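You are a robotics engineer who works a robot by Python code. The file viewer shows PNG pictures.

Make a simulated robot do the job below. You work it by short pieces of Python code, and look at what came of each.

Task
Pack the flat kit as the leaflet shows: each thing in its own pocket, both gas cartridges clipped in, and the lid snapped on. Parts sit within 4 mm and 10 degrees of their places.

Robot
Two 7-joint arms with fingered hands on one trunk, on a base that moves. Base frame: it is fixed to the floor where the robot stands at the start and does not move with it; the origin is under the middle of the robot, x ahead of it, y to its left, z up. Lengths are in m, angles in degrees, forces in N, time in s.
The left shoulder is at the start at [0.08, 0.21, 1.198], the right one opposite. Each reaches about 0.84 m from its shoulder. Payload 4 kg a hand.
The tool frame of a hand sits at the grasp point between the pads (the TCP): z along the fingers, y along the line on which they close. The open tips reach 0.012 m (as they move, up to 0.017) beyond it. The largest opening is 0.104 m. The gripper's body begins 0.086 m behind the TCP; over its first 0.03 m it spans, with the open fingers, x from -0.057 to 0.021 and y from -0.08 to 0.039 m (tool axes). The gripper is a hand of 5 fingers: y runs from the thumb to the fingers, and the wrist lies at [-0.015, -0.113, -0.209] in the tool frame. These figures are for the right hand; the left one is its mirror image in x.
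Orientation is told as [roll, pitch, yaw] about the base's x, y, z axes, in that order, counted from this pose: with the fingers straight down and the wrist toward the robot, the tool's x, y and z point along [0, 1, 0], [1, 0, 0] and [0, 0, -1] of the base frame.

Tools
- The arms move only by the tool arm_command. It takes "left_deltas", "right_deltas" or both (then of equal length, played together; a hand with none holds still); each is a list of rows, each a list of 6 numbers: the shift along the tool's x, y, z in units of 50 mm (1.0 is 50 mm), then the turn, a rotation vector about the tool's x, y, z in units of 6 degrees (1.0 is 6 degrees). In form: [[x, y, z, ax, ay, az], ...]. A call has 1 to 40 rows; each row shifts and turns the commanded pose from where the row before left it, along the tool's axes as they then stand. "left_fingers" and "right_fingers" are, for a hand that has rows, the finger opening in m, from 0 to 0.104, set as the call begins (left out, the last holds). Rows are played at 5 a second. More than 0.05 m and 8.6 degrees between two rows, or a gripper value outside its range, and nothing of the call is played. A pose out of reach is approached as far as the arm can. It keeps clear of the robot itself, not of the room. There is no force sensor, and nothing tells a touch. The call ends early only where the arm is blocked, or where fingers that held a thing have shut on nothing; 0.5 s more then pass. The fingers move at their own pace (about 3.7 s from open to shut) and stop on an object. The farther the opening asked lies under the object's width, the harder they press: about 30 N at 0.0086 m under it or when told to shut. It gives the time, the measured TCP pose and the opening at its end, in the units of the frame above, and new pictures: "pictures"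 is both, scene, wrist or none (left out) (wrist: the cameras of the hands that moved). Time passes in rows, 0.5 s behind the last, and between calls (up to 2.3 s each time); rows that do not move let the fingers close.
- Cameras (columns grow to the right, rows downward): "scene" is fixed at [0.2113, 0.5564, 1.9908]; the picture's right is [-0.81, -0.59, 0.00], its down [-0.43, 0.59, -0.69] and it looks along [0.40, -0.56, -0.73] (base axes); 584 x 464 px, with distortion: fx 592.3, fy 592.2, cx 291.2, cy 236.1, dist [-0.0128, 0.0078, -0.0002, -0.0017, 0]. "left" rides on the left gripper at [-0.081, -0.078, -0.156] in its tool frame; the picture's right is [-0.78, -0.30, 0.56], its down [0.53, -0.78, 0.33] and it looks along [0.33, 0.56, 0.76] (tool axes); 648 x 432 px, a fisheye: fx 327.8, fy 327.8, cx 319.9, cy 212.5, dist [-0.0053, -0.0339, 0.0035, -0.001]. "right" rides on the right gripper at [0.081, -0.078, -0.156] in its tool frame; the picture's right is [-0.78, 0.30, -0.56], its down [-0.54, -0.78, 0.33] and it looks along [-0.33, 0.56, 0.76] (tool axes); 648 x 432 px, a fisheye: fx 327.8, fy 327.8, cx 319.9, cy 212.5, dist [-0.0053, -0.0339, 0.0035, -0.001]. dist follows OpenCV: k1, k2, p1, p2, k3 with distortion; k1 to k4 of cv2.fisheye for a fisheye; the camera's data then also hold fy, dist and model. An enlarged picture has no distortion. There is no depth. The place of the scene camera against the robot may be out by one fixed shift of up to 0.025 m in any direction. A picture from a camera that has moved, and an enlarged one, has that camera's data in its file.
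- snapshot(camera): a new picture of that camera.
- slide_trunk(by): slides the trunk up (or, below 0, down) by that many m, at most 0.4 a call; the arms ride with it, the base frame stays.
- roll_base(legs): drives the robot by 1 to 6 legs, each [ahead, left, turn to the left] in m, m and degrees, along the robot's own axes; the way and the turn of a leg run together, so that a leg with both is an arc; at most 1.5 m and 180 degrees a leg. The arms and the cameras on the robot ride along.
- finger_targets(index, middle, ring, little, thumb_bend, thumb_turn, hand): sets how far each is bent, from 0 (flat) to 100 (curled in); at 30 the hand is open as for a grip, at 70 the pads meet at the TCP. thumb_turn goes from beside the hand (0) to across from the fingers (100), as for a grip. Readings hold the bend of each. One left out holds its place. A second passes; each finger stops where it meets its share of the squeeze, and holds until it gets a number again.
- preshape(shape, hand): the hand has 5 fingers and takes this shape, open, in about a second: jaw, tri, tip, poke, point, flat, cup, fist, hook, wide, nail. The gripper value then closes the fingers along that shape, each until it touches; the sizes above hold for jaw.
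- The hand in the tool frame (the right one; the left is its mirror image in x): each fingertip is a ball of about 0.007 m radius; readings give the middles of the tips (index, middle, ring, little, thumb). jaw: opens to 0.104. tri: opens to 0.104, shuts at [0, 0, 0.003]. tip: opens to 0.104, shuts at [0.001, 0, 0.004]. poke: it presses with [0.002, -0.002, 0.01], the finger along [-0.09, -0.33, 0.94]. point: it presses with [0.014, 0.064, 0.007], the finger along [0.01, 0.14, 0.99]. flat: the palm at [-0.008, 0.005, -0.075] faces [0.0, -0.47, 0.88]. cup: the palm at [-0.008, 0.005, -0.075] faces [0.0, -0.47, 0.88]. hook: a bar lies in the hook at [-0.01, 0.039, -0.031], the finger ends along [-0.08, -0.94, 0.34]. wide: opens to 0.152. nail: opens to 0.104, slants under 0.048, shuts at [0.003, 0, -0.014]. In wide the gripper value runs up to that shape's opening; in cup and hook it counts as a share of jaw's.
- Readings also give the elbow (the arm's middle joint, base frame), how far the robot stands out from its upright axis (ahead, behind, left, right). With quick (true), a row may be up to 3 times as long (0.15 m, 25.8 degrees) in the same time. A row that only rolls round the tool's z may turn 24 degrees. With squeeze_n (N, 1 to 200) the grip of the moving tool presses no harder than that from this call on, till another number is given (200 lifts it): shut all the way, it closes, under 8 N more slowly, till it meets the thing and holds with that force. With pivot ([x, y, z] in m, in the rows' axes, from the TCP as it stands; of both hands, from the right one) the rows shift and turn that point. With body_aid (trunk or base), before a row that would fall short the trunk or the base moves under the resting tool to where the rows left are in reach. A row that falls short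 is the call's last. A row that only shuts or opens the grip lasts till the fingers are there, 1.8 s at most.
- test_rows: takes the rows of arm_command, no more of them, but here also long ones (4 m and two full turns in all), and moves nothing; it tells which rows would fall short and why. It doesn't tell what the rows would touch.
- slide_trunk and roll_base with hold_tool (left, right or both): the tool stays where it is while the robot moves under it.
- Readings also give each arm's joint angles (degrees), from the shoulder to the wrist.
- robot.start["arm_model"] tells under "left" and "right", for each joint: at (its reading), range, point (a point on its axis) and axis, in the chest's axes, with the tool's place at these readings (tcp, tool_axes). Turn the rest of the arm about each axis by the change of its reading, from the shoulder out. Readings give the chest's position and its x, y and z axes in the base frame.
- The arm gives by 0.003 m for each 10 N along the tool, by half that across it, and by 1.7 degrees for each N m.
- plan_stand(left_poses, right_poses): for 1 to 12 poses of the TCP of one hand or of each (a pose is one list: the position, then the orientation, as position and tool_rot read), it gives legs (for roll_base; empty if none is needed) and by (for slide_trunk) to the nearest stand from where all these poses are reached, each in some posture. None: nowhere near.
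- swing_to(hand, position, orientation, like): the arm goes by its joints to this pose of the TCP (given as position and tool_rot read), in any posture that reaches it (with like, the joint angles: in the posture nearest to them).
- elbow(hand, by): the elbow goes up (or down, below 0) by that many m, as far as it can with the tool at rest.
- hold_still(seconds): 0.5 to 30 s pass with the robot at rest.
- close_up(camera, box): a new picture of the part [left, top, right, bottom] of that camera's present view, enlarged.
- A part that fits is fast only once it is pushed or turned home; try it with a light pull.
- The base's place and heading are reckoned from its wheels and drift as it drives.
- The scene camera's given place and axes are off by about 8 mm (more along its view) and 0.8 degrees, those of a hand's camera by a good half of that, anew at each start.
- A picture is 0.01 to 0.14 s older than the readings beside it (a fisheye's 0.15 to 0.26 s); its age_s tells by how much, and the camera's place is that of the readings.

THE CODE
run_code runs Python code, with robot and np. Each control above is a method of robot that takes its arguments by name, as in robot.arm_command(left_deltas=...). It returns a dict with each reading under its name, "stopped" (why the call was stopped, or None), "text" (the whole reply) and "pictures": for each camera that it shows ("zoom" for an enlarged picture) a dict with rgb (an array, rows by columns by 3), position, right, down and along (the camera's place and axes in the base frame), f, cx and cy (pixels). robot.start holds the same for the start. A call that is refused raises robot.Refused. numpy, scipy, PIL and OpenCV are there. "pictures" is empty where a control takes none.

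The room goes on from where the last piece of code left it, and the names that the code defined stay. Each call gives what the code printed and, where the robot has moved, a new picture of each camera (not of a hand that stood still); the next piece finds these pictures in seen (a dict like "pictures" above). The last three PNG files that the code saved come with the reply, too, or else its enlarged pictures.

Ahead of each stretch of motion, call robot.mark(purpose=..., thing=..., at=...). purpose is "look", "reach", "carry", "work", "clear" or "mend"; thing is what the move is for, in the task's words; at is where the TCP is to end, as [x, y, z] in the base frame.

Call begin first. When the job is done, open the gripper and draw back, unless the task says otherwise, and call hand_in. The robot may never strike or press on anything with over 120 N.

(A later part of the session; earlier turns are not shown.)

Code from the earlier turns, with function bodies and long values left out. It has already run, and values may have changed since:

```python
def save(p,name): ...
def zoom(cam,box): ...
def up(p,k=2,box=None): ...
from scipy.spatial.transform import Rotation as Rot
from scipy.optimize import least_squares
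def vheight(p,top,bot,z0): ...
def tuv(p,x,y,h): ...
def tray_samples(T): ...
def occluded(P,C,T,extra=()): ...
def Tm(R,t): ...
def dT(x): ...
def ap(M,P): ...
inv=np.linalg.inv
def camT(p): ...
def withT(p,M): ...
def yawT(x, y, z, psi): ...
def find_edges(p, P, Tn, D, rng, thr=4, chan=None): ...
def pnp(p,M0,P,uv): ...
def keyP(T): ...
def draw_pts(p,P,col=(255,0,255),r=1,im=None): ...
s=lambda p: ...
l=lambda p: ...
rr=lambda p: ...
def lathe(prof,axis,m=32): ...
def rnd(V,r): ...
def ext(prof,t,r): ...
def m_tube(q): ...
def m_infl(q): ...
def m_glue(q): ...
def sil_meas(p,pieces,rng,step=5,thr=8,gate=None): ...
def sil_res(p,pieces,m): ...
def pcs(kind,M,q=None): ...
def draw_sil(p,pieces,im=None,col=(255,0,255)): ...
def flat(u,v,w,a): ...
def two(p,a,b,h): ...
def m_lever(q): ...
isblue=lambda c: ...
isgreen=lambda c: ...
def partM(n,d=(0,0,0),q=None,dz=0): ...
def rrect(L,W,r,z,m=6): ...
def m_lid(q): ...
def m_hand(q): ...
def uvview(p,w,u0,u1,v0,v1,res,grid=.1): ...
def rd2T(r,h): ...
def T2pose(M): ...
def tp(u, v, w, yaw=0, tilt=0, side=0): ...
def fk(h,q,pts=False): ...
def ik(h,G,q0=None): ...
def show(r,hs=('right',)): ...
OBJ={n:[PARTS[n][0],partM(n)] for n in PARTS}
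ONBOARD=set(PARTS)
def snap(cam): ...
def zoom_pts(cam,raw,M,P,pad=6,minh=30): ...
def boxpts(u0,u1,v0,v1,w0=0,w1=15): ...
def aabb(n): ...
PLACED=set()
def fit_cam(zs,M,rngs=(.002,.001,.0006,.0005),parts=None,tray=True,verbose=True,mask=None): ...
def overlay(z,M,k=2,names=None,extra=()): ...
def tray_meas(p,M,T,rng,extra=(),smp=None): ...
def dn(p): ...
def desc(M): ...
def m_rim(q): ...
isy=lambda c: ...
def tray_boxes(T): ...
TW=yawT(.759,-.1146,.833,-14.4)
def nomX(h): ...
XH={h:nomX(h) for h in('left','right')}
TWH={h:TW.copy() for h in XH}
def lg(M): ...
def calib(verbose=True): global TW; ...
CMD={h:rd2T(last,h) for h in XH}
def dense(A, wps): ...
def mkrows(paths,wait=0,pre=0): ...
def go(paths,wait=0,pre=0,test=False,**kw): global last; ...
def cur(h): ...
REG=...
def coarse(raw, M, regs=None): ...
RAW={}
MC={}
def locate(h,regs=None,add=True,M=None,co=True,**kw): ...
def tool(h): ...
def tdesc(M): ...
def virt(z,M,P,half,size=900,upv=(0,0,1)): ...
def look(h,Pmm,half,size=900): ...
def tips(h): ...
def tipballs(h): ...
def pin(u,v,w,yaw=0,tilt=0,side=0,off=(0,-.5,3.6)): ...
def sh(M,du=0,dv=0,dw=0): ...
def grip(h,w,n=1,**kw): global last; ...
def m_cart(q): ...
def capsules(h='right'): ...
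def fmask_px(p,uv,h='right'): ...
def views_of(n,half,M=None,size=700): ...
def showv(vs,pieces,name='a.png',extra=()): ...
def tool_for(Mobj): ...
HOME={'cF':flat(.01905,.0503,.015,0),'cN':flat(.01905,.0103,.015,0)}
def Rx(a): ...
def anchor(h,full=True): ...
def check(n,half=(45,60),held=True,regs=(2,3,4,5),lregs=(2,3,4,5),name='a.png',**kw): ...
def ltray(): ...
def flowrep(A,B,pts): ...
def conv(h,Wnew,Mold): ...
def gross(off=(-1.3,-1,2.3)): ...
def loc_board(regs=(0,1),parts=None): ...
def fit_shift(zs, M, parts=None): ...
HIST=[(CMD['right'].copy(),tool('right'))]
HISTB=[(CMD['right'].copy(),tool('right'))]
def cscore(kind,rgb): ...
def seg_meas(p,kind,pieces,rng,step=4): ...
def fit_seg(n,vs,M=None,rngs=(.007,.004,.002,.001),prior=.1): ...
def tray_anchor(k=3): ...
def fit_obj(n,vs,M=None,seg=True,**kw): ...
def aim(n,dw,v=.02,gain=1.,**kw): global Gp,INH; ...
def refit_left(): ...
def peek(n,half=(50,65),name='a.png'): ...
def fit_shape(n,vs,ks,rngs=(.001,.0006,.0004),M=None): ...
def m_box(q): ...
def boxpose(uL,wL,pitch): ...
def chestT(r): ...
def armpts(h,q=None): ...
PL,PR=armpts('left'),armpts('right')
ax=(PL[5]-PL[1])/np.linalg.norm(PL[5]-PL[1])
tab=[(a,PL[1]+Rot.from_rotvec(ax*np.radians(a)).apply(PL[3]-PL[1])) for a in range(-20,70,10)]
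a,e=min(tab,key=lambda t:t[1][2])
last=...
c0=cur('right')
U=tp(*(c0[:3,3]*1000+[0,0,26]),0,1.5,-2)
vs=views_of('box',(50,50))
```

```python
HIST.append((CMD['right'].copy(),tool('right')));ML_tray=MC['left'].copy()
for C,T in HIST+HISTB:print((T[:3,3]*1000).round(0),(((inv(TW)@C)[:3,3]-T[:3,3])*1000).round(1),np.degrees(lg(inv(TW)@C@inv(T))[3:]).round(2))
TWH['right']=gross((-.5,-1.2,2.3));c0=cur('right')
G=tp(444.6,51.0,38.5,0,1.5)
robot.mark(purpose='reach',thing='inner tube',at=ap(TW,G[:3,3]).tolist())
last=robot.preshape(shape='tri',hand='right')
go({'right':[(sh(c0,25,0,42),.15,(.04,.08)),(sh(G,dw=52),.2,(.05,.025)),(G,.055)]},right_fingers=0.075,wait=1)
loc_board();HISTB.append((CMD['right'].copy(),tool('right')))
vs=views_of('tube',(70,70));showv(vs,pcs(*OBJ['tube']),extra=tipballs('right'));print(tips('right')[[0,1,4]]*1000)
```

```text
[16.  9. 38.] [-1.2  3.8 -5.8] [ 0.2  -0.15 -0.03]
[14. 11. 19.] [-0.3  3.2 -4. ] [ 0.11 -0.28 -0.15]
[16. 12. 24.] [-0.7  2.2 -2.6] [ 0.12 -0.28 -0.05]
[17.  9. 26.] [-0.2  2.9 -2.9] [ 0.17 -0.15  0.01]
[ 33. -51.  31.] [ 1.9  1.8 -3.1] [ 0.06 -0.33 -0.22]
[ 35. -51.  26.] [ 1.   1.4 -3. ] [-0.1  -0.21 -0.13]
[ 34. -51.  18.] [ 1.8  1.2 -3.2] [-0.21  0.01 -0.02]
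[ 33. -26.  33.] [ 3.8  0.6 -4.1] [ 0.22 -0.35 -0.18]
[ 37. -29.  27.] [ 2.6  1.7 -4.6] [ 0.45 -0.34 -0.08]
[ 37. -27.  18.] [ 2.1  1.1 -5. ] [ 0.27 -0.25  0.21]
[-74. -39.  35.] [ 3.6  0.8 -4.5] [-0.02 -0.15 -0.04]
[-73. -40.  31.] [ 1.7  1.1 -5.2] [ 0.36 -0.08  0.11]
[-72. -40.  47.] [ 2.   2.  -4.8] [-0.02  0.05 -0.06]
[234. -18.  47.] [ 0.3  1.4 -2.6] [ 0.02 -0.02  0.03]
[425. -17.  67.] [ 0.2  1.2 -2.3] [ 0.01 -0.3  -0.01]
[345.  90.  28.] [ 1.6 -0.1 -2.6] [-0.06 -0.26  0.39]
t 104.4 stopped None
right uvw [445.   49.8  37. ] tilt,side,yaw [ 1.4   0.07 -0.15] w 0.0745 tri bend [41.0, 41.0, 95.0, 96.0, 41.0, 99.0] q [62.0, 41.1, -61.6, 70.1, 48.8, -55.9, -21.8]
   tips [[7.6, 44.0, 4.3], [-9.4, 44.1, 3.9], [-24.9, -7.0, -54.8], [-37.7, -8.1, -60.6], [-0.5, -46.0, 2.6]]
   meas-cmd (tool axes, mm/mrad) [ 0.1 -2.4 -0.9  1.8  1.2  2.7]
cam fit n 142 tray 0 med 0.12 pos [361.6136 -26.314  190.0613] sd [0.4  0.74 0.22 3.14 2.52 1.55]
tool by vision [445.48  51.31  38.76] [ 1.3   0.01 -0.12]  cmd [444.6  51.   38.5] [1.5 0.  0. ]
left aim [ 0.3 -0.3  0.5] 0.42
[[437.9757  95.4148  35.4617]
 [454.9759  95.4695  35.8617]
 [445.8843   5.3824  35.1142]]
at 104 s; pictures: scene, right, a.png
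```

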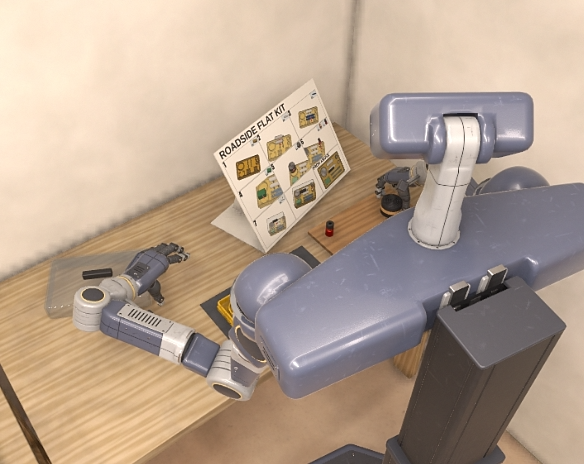

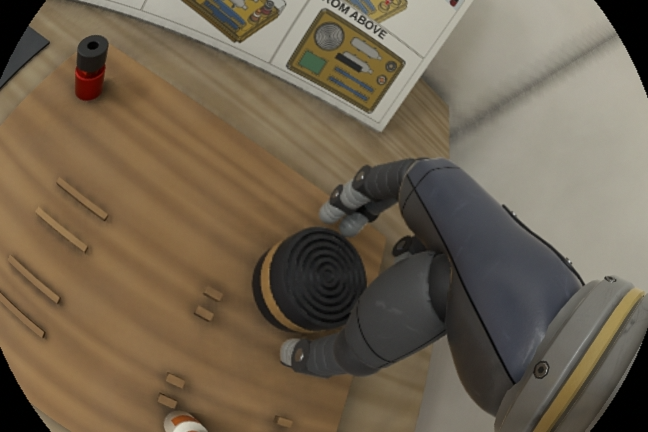

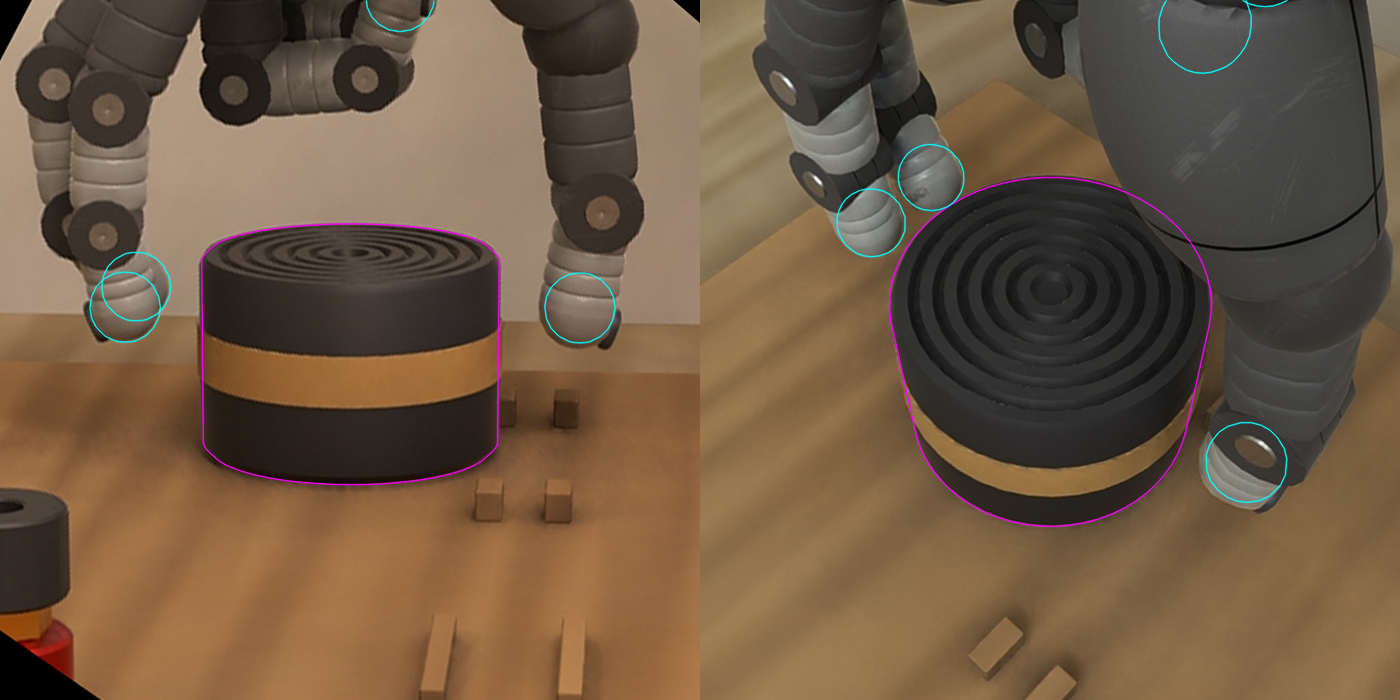

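```python
grip('right',0.0,squeeze_n=12)
vs=views_of('tube',(60,60));OBJ['tube'][1]=fit_obj('tube',vs,rngs=(.003,.0015,.0008,.0005));showv(vs,pcs(*OBJ['tube']),'b.png',extra=tipballs('right'))
ONBOARD.discard('tube')
INH=inv(tool('right'))@OBJ['tube'][1];print('in hand',*desc(INH));Gp=tool_for(HOME['tube']);print(tdesc(Gp))
if .048<last['right_width']<.063 and abs(tdesc(Gp)[1]).max()<6:
    TWH['right']=gross((-2,-1.5,4));c0=cur('right')
    robot.mark(purpose='carry',thing='inner tube',at=ap(TW,Gp[:3,3]).tolist())
    go({'right':[(sh(c0,dw=62),.08,(.035,.06)),(sh(Gp,dw=62),.2,(.05,.02)),(sh(Gp,dw=20),.06)]},wait=1)
    MC['left']=ML_tray.copy();vs=check('tube',half=(55,55),rngs=(.003,.0015,.0008,.0005));HIST.append((CMD['right'].copy(),tool('right')));print(armpts('left')[3])
```

```text
t 106.1 stopped None
right uvw [444.8  50.2  37.3] tilt,side,yaw [ 1.4   0.07 -0.15] w 0.0532 tri bend [50.0, 50.0, 99.0, 99.0, 49.0, 100.0] q [62.0, 41.2, -61.6, 70.1, 48.8, -56.0, -21.7]
   tips [[8.7, 33.1, 3.3], [-9.1, 32.9, 4.5], [-24.5, -6.5, -60.9], [-36.0, -8.4, -66.2], [-0.3, -35.2, 3.1]]
tube [445.93  51.77   5.41] [-0.14 -0.36 -0.33] [161, 102] med 0.36
in hand [-0.45 -0.3  33.35] [ 178.56    0.37 -179.8 ]
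(array([-73.94,  28.76,  33.35]), array([1.44, 0.36, 0.21]))
t 111.4 stopped None
right uvw [-71.8  30.5  53.8] tilt,side,yaw [1.7  0.27 0.25] w 0.0524 tri bend [50.0, 50.0, 100.0, 100.0, 51.0, 100.0] q [-9.9, 38.5, -66.5, 80.0, 0.7, -78.3, 64.8]
   tips [[8.7, 33.1, 3.3], [-9.1, 32.9, 4.5], [-24.9, -4.1, -66.1], [-36.7, -4.7, -69.8], [-0.3, -35.2, 3.1]]
   meas-cmd (tool axes, mm/mrad) [-0.1  0.4 -4.5 -4.5 -1.6 -0.8]
tool by vision [-75.63  28.81  54.12] [1.6  0.76 0.46]  cmd [-73.94  28.76  53.35] [1.44 0.36 0.21]
tube [-75.75  29.29  21.35] [0.41 0.36 0.25] [203, 125] med 0.36
slip in hand (obj axes mm,deg) [-0.13 -0.15  0.58] [ 0.25 -0.04  0.  ]
[-235.1729 -190.4974  173.2725]
at 111 s; pictures: scene, right, b.png, a.png
```

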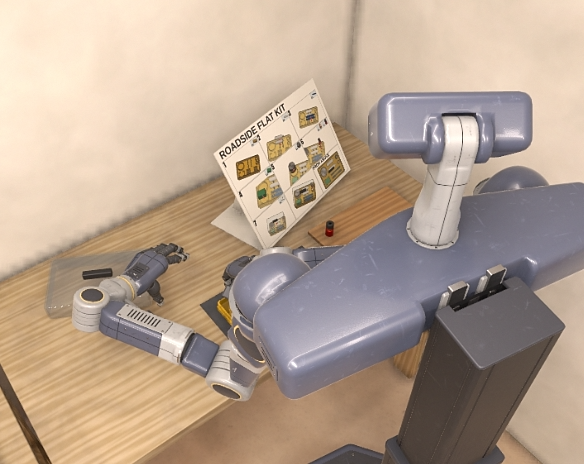

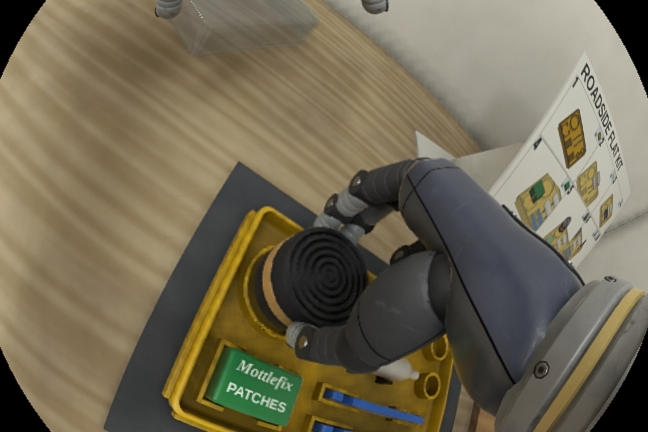

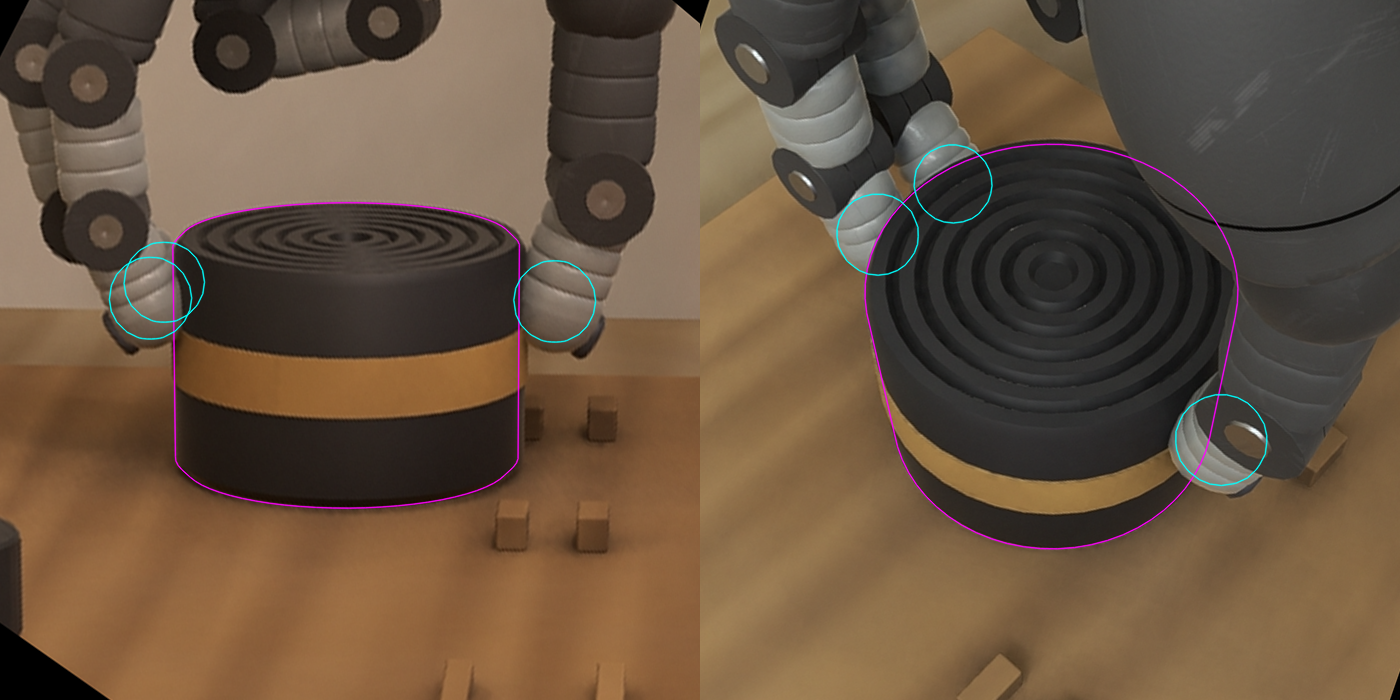

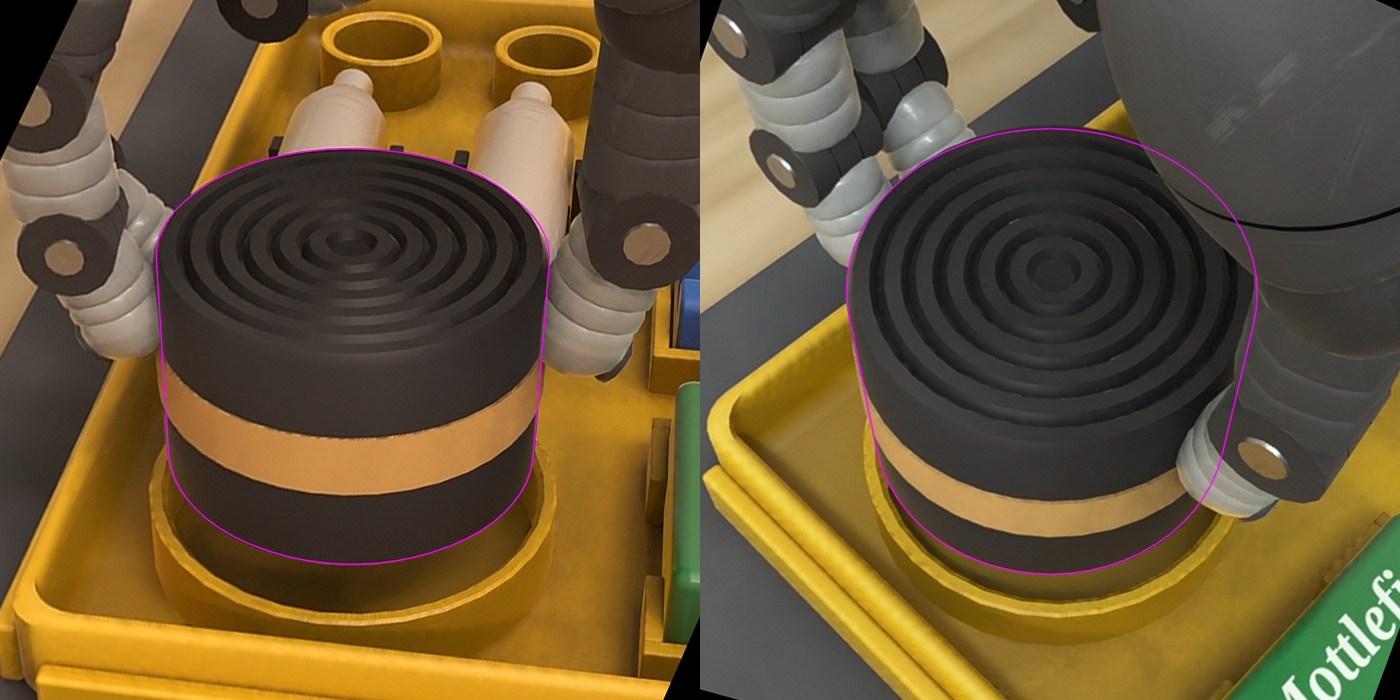

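```python
OBJ['tube'][1]=fit_shape('tube',vs,['r','h'])
def step(n,w,gain=.6,v=.015,half=(55,55),**kw):
    global INH
    INH=inv(tool('right'))@OBJ[n][1];c=cur('right');e=(HOME[n][:3,3]-OBJ[n][1][:3,3])*1000;dz=w+e[2]
    go({'right':[(sh(c,gain*e[0],gain*e[1],max(dz*.3,-1)),v,.0005),(sh(c,gain*e[0],gain*e[1],dz),v)]},**kw)
step('tube',14,.5)
vs=check('tube',half=(55,55),rngs=(.0015,.0008,.0005));HIST.append((CMD['right'].copy(),tool('right')))
```

```text
tube [-75.08  29.51  20.95] [-0.17  0.73 -0.43] {'r': 30.15, 'h': 39.82} [256, 175] 0.22
t 112.3 stopped None
right uvw [-72.3  30.   45. ] tilt,side,yaw [1.7  0.27 0.25] w 0.0521 tri bend [50.0, 50.0, 100.0, 100.0, 51.0, 100.0] q [-9.7, 37.8, -66.8, 79.3, 0.0, -77.1, 65.1]
   tips [[10.4, 33.5, 3.7], [-9.1, 32.9, 4.5], [-24.9, -4.1, -66.1], [-36.7, -4.7, -69.8], [-0.3, -35.2, 3.1]]
   meas-cmd (tool axes, mm/mrad) [ 1.1 -0.1 -2.6 -4.5 -1.6 -0.8]
tool by vision [-73.42  28.42  47.48] [1.54 0.71 0.46]  cmd [-73.24  28.66  46.4 ] [1.44 0.36 0.21]
tube [-72.55  28.84  14.5 ] [ 0.09  0.07 -0.43] [207, 141] med 0.16
slip in hand (obj axes mm,deg) [ 0.3  -0.24  0.2 ] [ 0.32 -0.61 -0.  ]
at 112 s; pictures: scene, right, a.png
```

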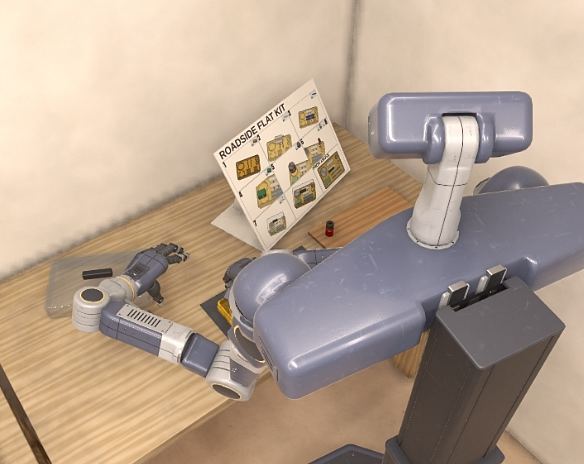

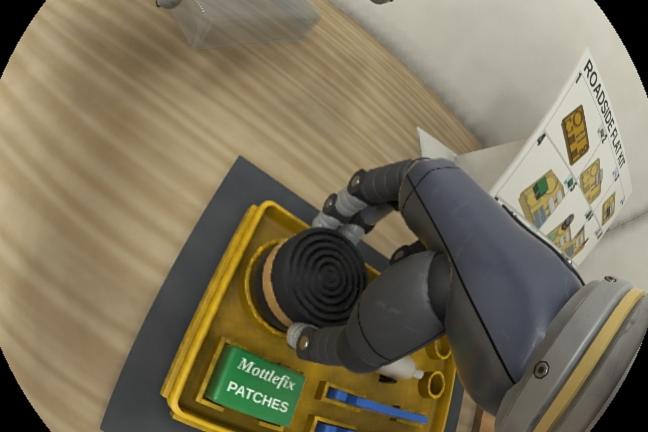

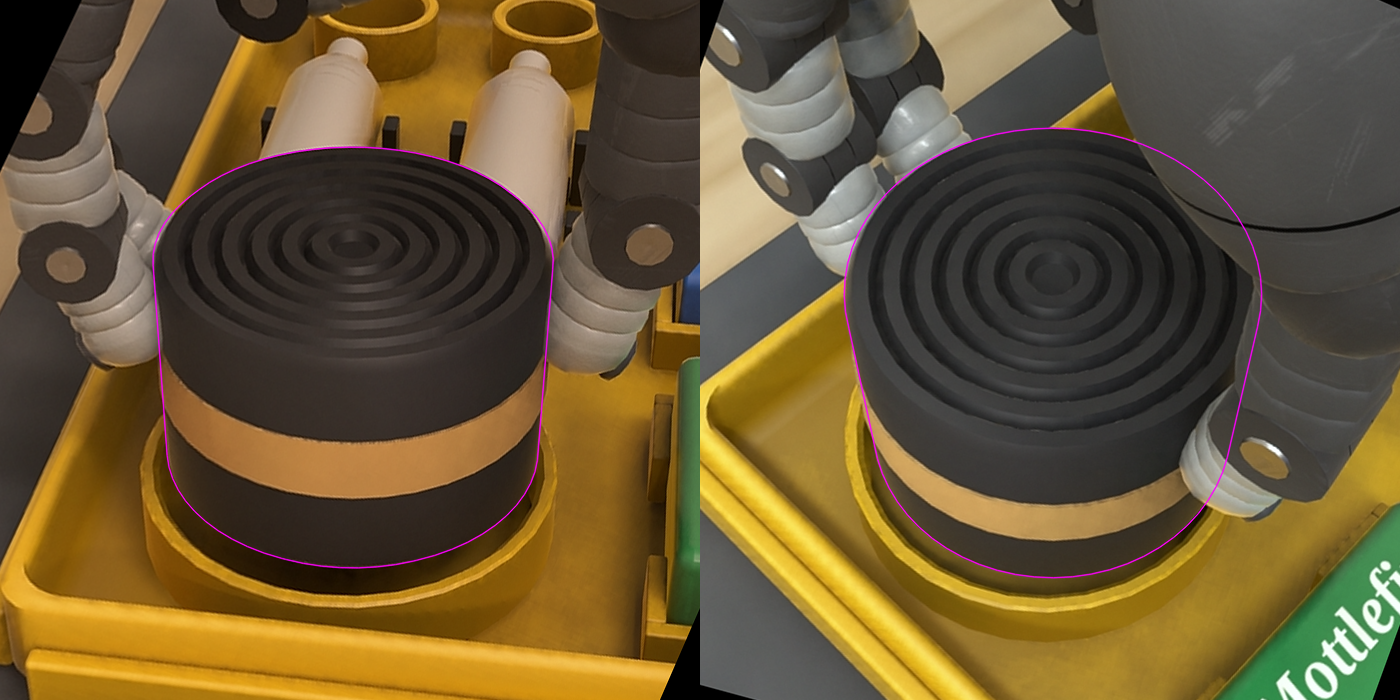

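```python
step('tube',10,.75,v=.01)
vs=check('tube',half=(55,55),rngs=(.001,.0006,.0004));print('by hand',*desc(tool('right')@INH))
```

```text
t 113.1 stopped None
right uvw [-73.8  29.6  42.2] tilt,side,yaw [1.7  0.27 0.25] w 0.0522 tri bend [50.0, 50.0, 100.0, 100.0, 50.0, 100.0] q [-10.1, 37.7, -66.8, 78.5, -0.2, -76.6, 65.4]
   tips [[10.4, 33.5, 3.7], [-9.1, 32.9, 4.5], [-24.9, -4.1, -66.1], [-36.7, -4.7, -69.8], [-0.3, -35.2, 3.1]]
   meas-cmd (tool axes, mm/mrad) [ 1.8 -0.8 -4.3 -4.5 -1.6 -0.8]
tool by vision [-74.46  29.38  43.17] [1.55 0.63 0.41]  cmd [-74.11  29.    41.9 ] [1.44 0.36 0.21]
tube [-74.04  29.4   10.59] [ 1.16 -0.65 -0.49] [189, 132] med 0.68
slip in hand (obj axes mm,deg) [-0.5  -0.41  0.4 ] [ 1.05 -0.64 -0.  ]
by hand [-73.54  29.81  10.19] [ 0.1  -0.01 -0.48]
at 113 s; pictures: scene, right, a.png
```

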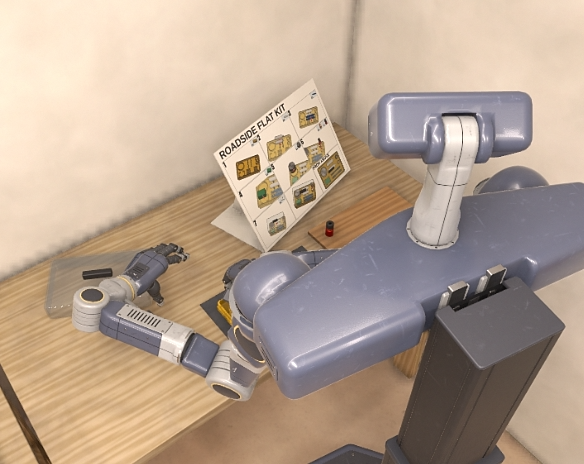

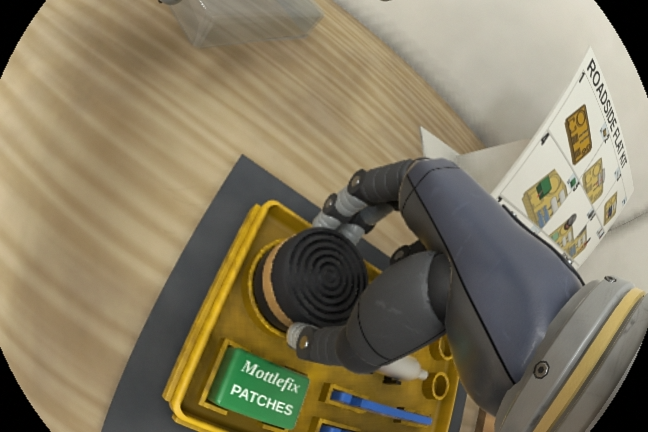

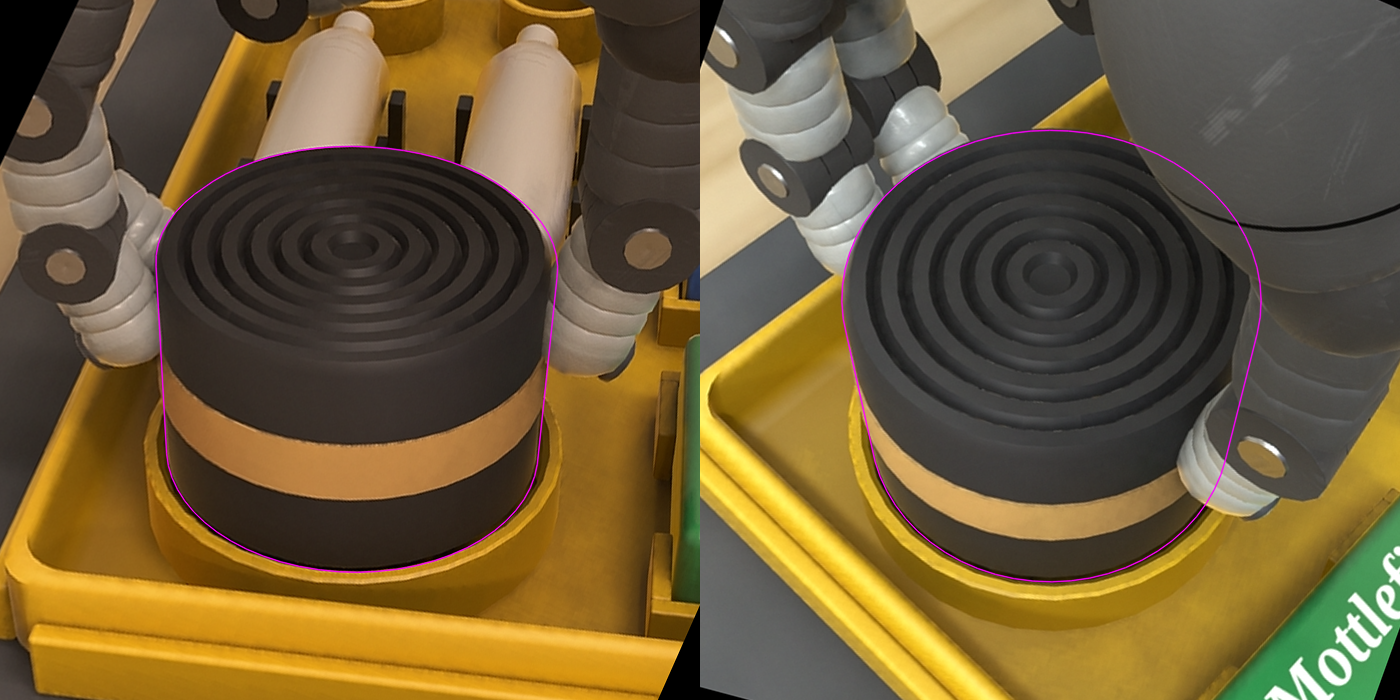

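```python
go({'right':[(sh(cur('right'),0,-.3,-9.8),.02)]})
vs=peek('tube',(55,55));HIST.append((CMD['right'].copy(),tool('right')))
```

```text
t 113.9 stopped None
right uvw [-73.9  30.8  31.4] tilt,side,yaw [1.7  0.27 0.25] w 0.052 tri bend [50.0, 50.0, 100.0, 100.0, 50.0, 100.0] q [-10.3, 37.1, -66.9, 77.1, -0.8, -75.1, 65.8]
   tips [[10.4, 33.5, 3.7], [-9.1, 32.9, 4.5], [-24.9, -4.1, -66.1], [-36.7, -4.7, -69.8], [-0.3, -35.2, 3.1]]
   meas-cmd (tool axes, mm/mrad) [ 1.8  0.7 -3.3 -4.5 -1.6 -0.8]
tool by vision [-74.78  28.9   34.48] [1.44 0.59 0.4 ]  cmd [-74.11  28.7   32.1 ] [1.44 0.36 0.21]
by hand [-73.83  29.27   1.5 ] [-0.   -0.06 -0.5 ]
at 114 s; pictures: scene, right, a.png
```

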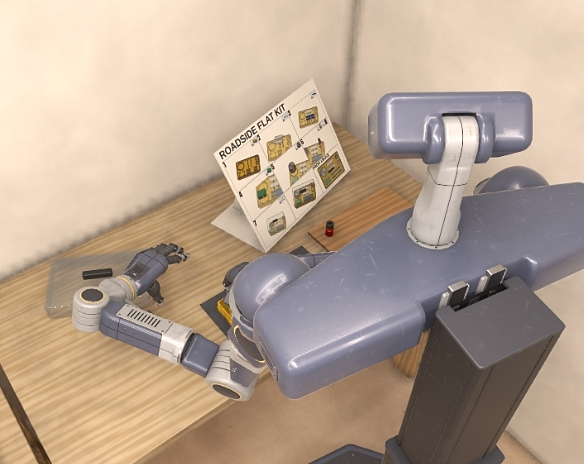

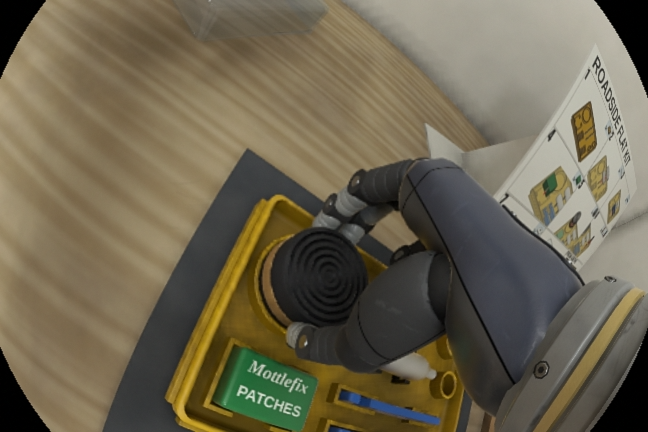

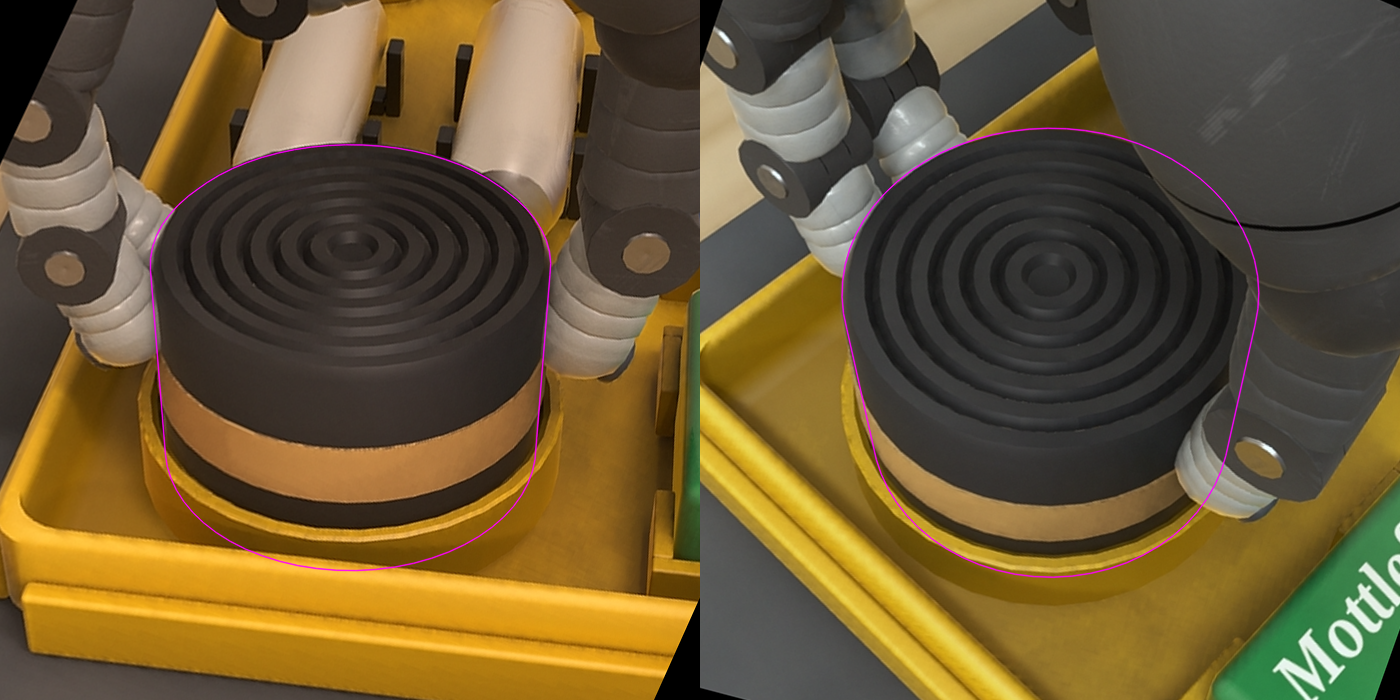

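```python
c0=cur('right')
robot.mark(purpose='clear',thing='inner tube',at=(CMD['right'][:3,3]+[0,0,.04]).tolist())
go({'right':[(sh(c0,dw=1),.003,.0005),(sh(c0,dw=30),.06,.008),(sh(c0,20,-4,48),.1)]},right_fingers=0.07)
PLACED.add('tube');OBJ['tube'][1]=sh(HOME['tube'],dw=.3)
TWH['right']=gross((-.2,-1.1,2.4));c0=cur('right')
G=tp(410.4,-57.3,5.7+23.3+3.3,0,3)
robot.mark(purpose='reach',thing='glue bottle',at=ap(TW,G[:3,3]).tolist())
last=robot.preshape(shape='tip',hand='right')
go({'right':[(sh(G,dw=58),.2,(.05,.025)),(G,.05)]},right_fingers=0.033,wait=1)
refit_left();ML_tray=MC['left'].copy();v=look('left',[-70,0,15],85);save(draw_sil(v,pcs(*OBJ['tube'])+pcs(*OBJ['box'])),'b.png')
def loc_near(parts):
    # few landmarks: keep the commanded orientation, fit the camera's place only
    h='right';raw=snap(h);M=cur(h)@XH[h];RAW[h]=raw
    zs=[zoom_pts(h,raw,M,np.concatenate(pcs(*OBJ[n])),14) for n in parts]
    for rng in(.003,.0015,.0007):
        ms=[(z,pcs(*OBJ[n]),sil_meas(withT(z,M),pcs(*OBJ[n]),rng,6)) for z,n in zip(zs,parts)]
        r=least_squares(lambda x:np.concatenate([sil_res(withT(z,M@dT(x*.001)),pc,m) for z,pc,m in ms]+[x[3:]*2]),np.zeros(6),loss='cauchy',f_scale=1);M=M@dT(r.x*.001)
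    MC[h]=M;print('tool by vision',*tdesc(tool(h)),'cmd',*tdesc(cur(h)),np.median(abs(r.fun)).round(2))
    MC['left']=fit_shift([zoom_pts('left',RAW['left'],MC['left'],REG[i]) for i in(0,1)],MC['left'],parts)
loc_near(['glue','infl'])
vs=views_of('glue',(45,45));showv(vs,pcs(*OBJ['glue']),extra=tipballs('right'));print(tips('right')[[0,4]]*1000)
```

```text
t 116.4 stopped None
right uvw [-53.   26.9  79.3] tilt,side,yaw [1.7  0.37 0.26] w 0.0701 tri bend [43.0, 43.0, 95.0, 96.0, 43.0, 99.0] q [-5.3, 38.7, -66.8, 86.6, 2.1, -82.4, 61.5]
   tips [[8.6, 42.2, 3.6], [-9.4, 41.9, 3.9], [-25.2, -7.5, -56.0], [-35.4, -8.3, -62.2], [0.2, -43.2, 3.2]]
   meas-cmd (tool axes, mm/mrad) [ 1.   0.8 -3.2 -4.5  0.1 -0.8]
t 122.3 stopped None
right uvw [409.8 -57.2  31.2] tilt,side,yaw [2.9  0.07 0.15] w 0.032 tip bend [57.0, 93.0, 95.0, 96.0, 57.0, 100.0] q [97.6, 34.4, -89.4, 93.2, 48.6, -55.6, -22.3]
   tips [[-0.2, 23.2, 3.4], [-9.2, -4.8, -47.1], [-24.9, -6.7, -54.8], [-36.5, -8.3, -61.9], [0.0, -24.4, 3.0]]
   meas-cmd (tool axes, mm/mrad) [ 0.8 -1.  -1.4  1.8  1.4 -2.6]
tool by vision [410.42 -56.19  31.11] [2.73 0.25 0.22] cmd [410.4 -57.3  32.3] [3. 0. 0.] 0.54
left aim [ 0.2 -0.2  0.4] 0.44
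[[410.5171 -32.8529  28.821 ]
 [410.4908 -80.4182  26.9509]]
at 122 s; pictures: scene, right, b.png, a.png
```

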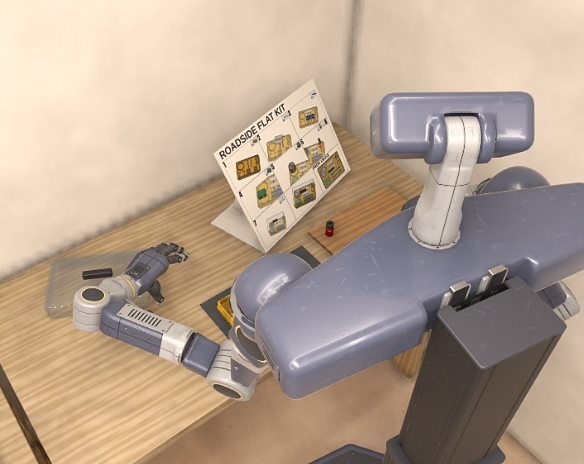

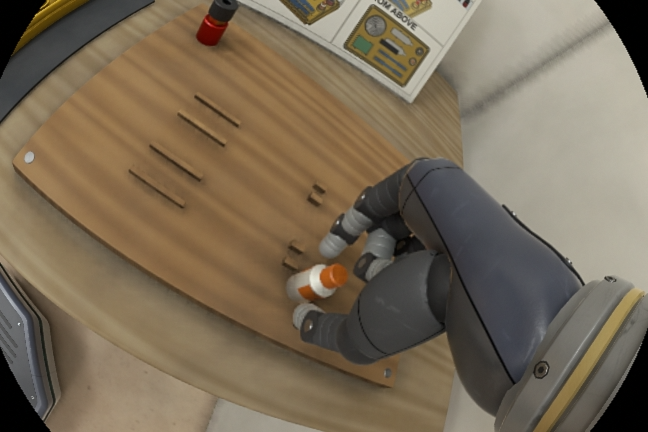

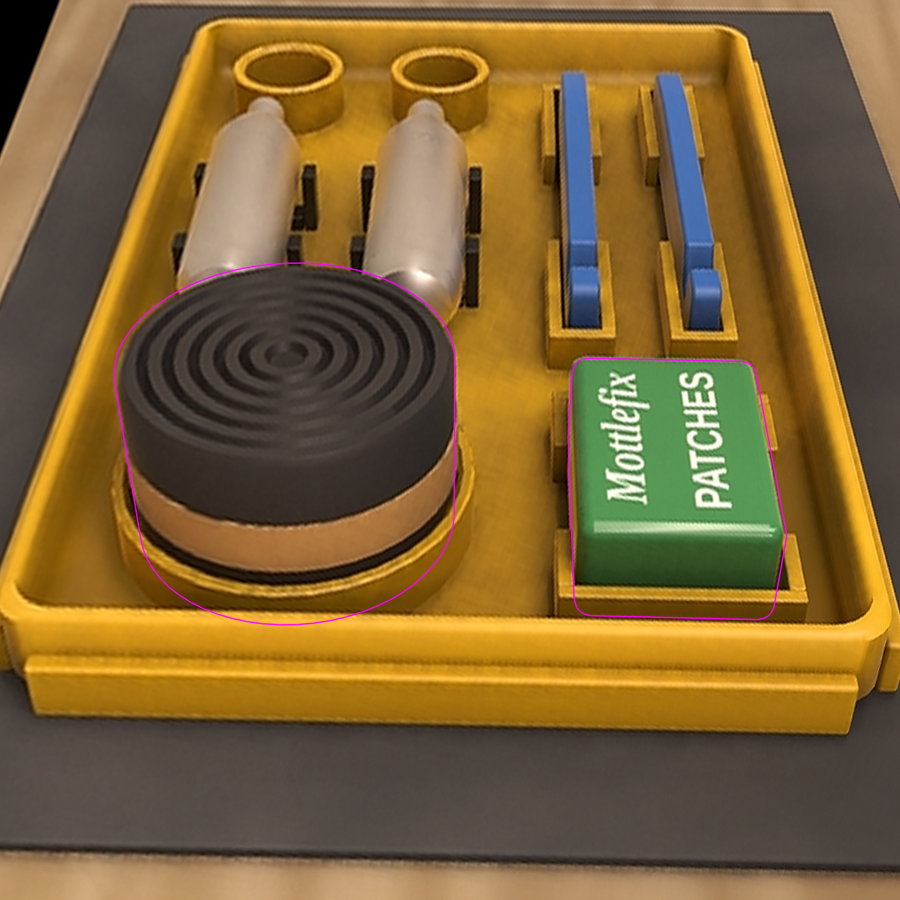

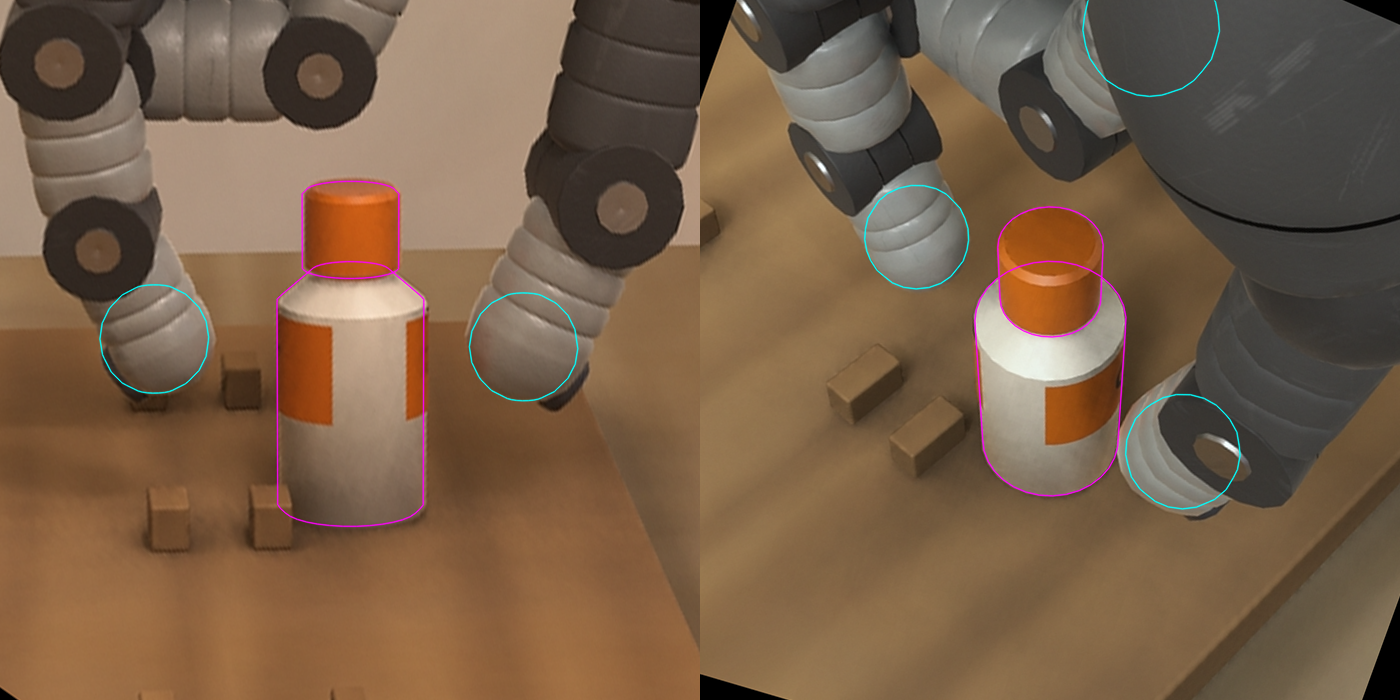

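```python
grip('right',0.0,squeeze_n=6)
vs=views_of('glue',(38,38));OBJ['glue'][1]=fit_obj('glue',vs,rngs=(.003,.0015,.0008,.0005));showv(vs,pcs(*OBJ['glue']),'b.png',extra=tipballs('right'))
ONBOARD.discard('glue')
INH=inv(tool('right'))@OBJ['glue'][1];print('in hand',*desc(INH));Gp=tool_for(HOME['glue']);print(tdesc(Gp))
```

```text
t 123.8 stopped None
right uvw [409.7 -57.3  31.2] tilt,side,yaw [2.9  0.07 0.15] w 0.0139 tip bend [65.0, 95.0, 98.0, 99.0, 64.0, 100.0] q [97.5, 34.4, -89.4, 93.3, 48.6, -55.7, -22.3]
   tips [[0.6, 13.1, 4.2], [-8.3, -2.8, -51.3], [-25.2, -7.3, -58.3], [-35.8, -7.9, -65.2], [-0.2, -17.1, 2.4]]
glue [410.66 -57.38   6.42] [2.   0.06 0.89] [136, 106] med 0.72
in hand [-0.35 -2.37 24.6 ] [179.27   0.15 179.32]
(array([93.45, 10.26, 24.63]), array([ 0.73,  0.16, -0.68]))
at 124 s; pictures: scene, right, b.png
```

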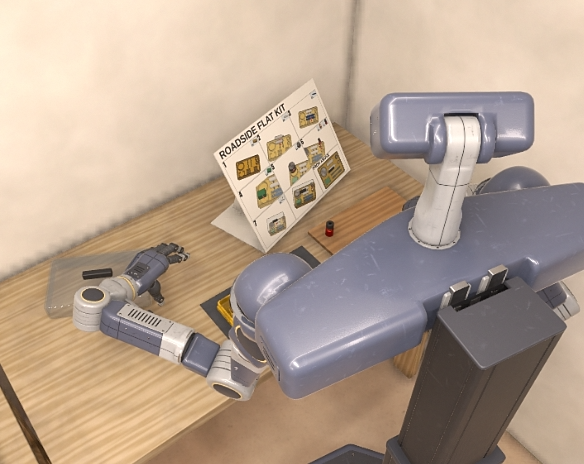

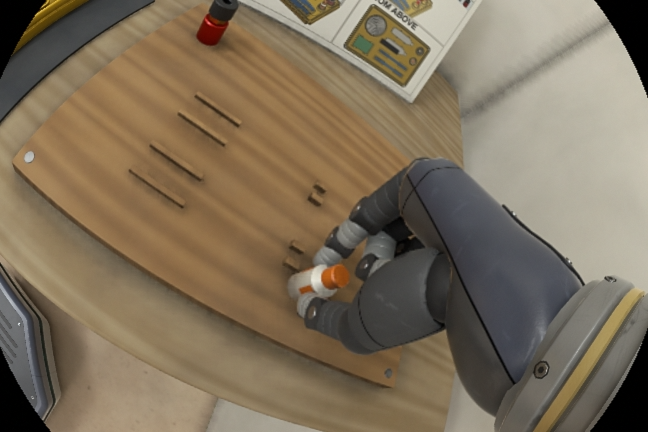

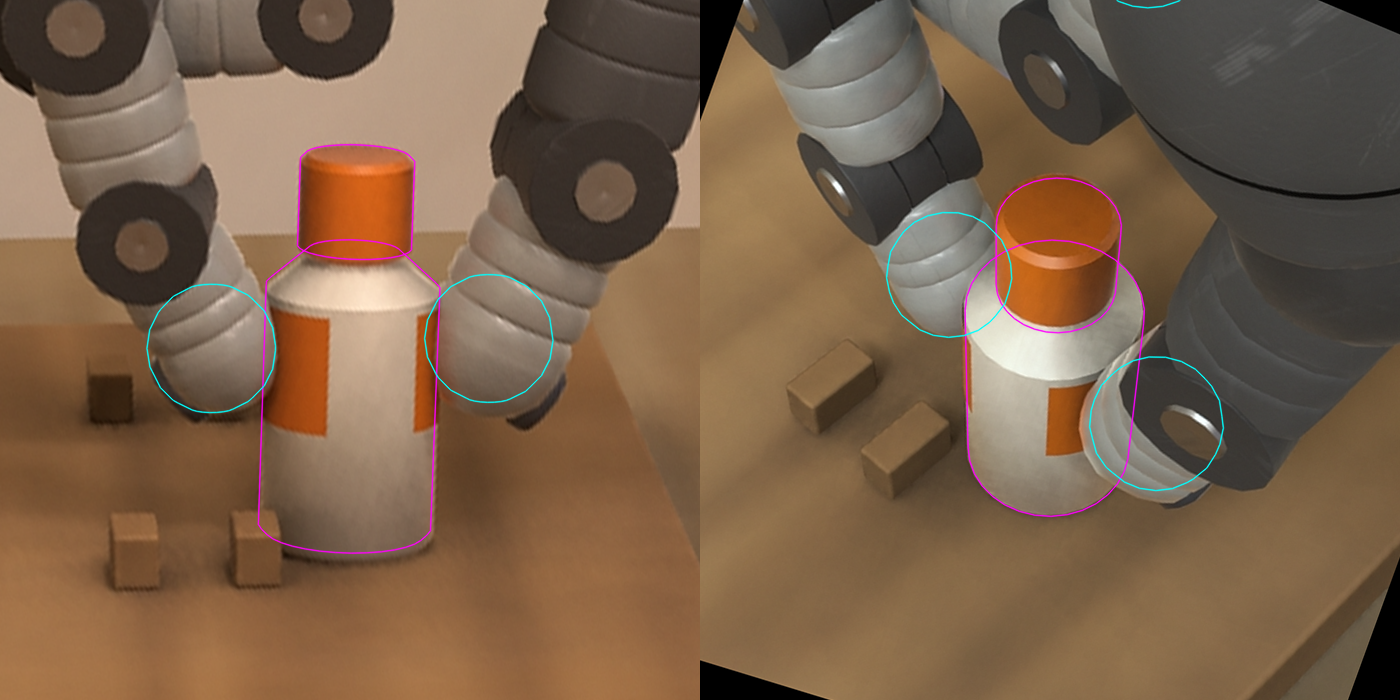

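```python
INH=inv(tool('right'))@flat(.4104,-.0579,.0059,0)@Rx(1)
Gp=tool_for(HOME['glue'])
TWH['right']=gross((-2.5,-1.3,3.5));c0=cur('right')
robot.mark(purpose='carry',thing='glue bottle',at=ap(TW,Gp[:3,3]).tolist())
go({'right':[(sh(c0,dw=48),.08,(.03,.06)),(sh(Gp,dw=55),.2,(.05,.02)),(sh(Gp,dw=21),.06)]},wait=1)
MC['left']=ML_tray.copy();vs=check('glue',half=(42,42),rngs=(.003,.0015,.0008,.0005));HIST.append((CMD['right'].copy(),tool('right')))
```

```text
t 127.5 stopped None
right uvw [94.7 12.1 47.6] tilt,side,yaw [1.8  0.67 0.07] w 0.0129 tip bend [65.0, 100.0, 100.0, 100.0, 64.0, 100.0] q [38.0, 21.2, -80.8, 100.1, -0.5, -70.6, 36.7]
   tips [[0.6, 13.1, 4.2], [-7.5, -1.8, -58.7], [-25.0, -5.7, -65.4], [-37.0, -4.9, -71.2], [-0.2, -17.1, 2.4]]
   meas-cmd (tool axes, mm/mrad) [ 1.6  0.6 -4.9 -1.1  7.2  2.8]
tool by vision [92.86 11.55 47.85] [1.5  0.82 0.19]  cmd [93.72 10.35 46.18] [1.73 0.25 0.21]
glue [93.11 10.07 22.21] [-0.12  1.06 -0.03] [137, 98] med 0.53
slip in hand (obj axes mm,deg) [ 0.53  0.78 -0.47] [0.11 0.49 0.  ]
at 127 s; pictures: scene, right, a.png
```

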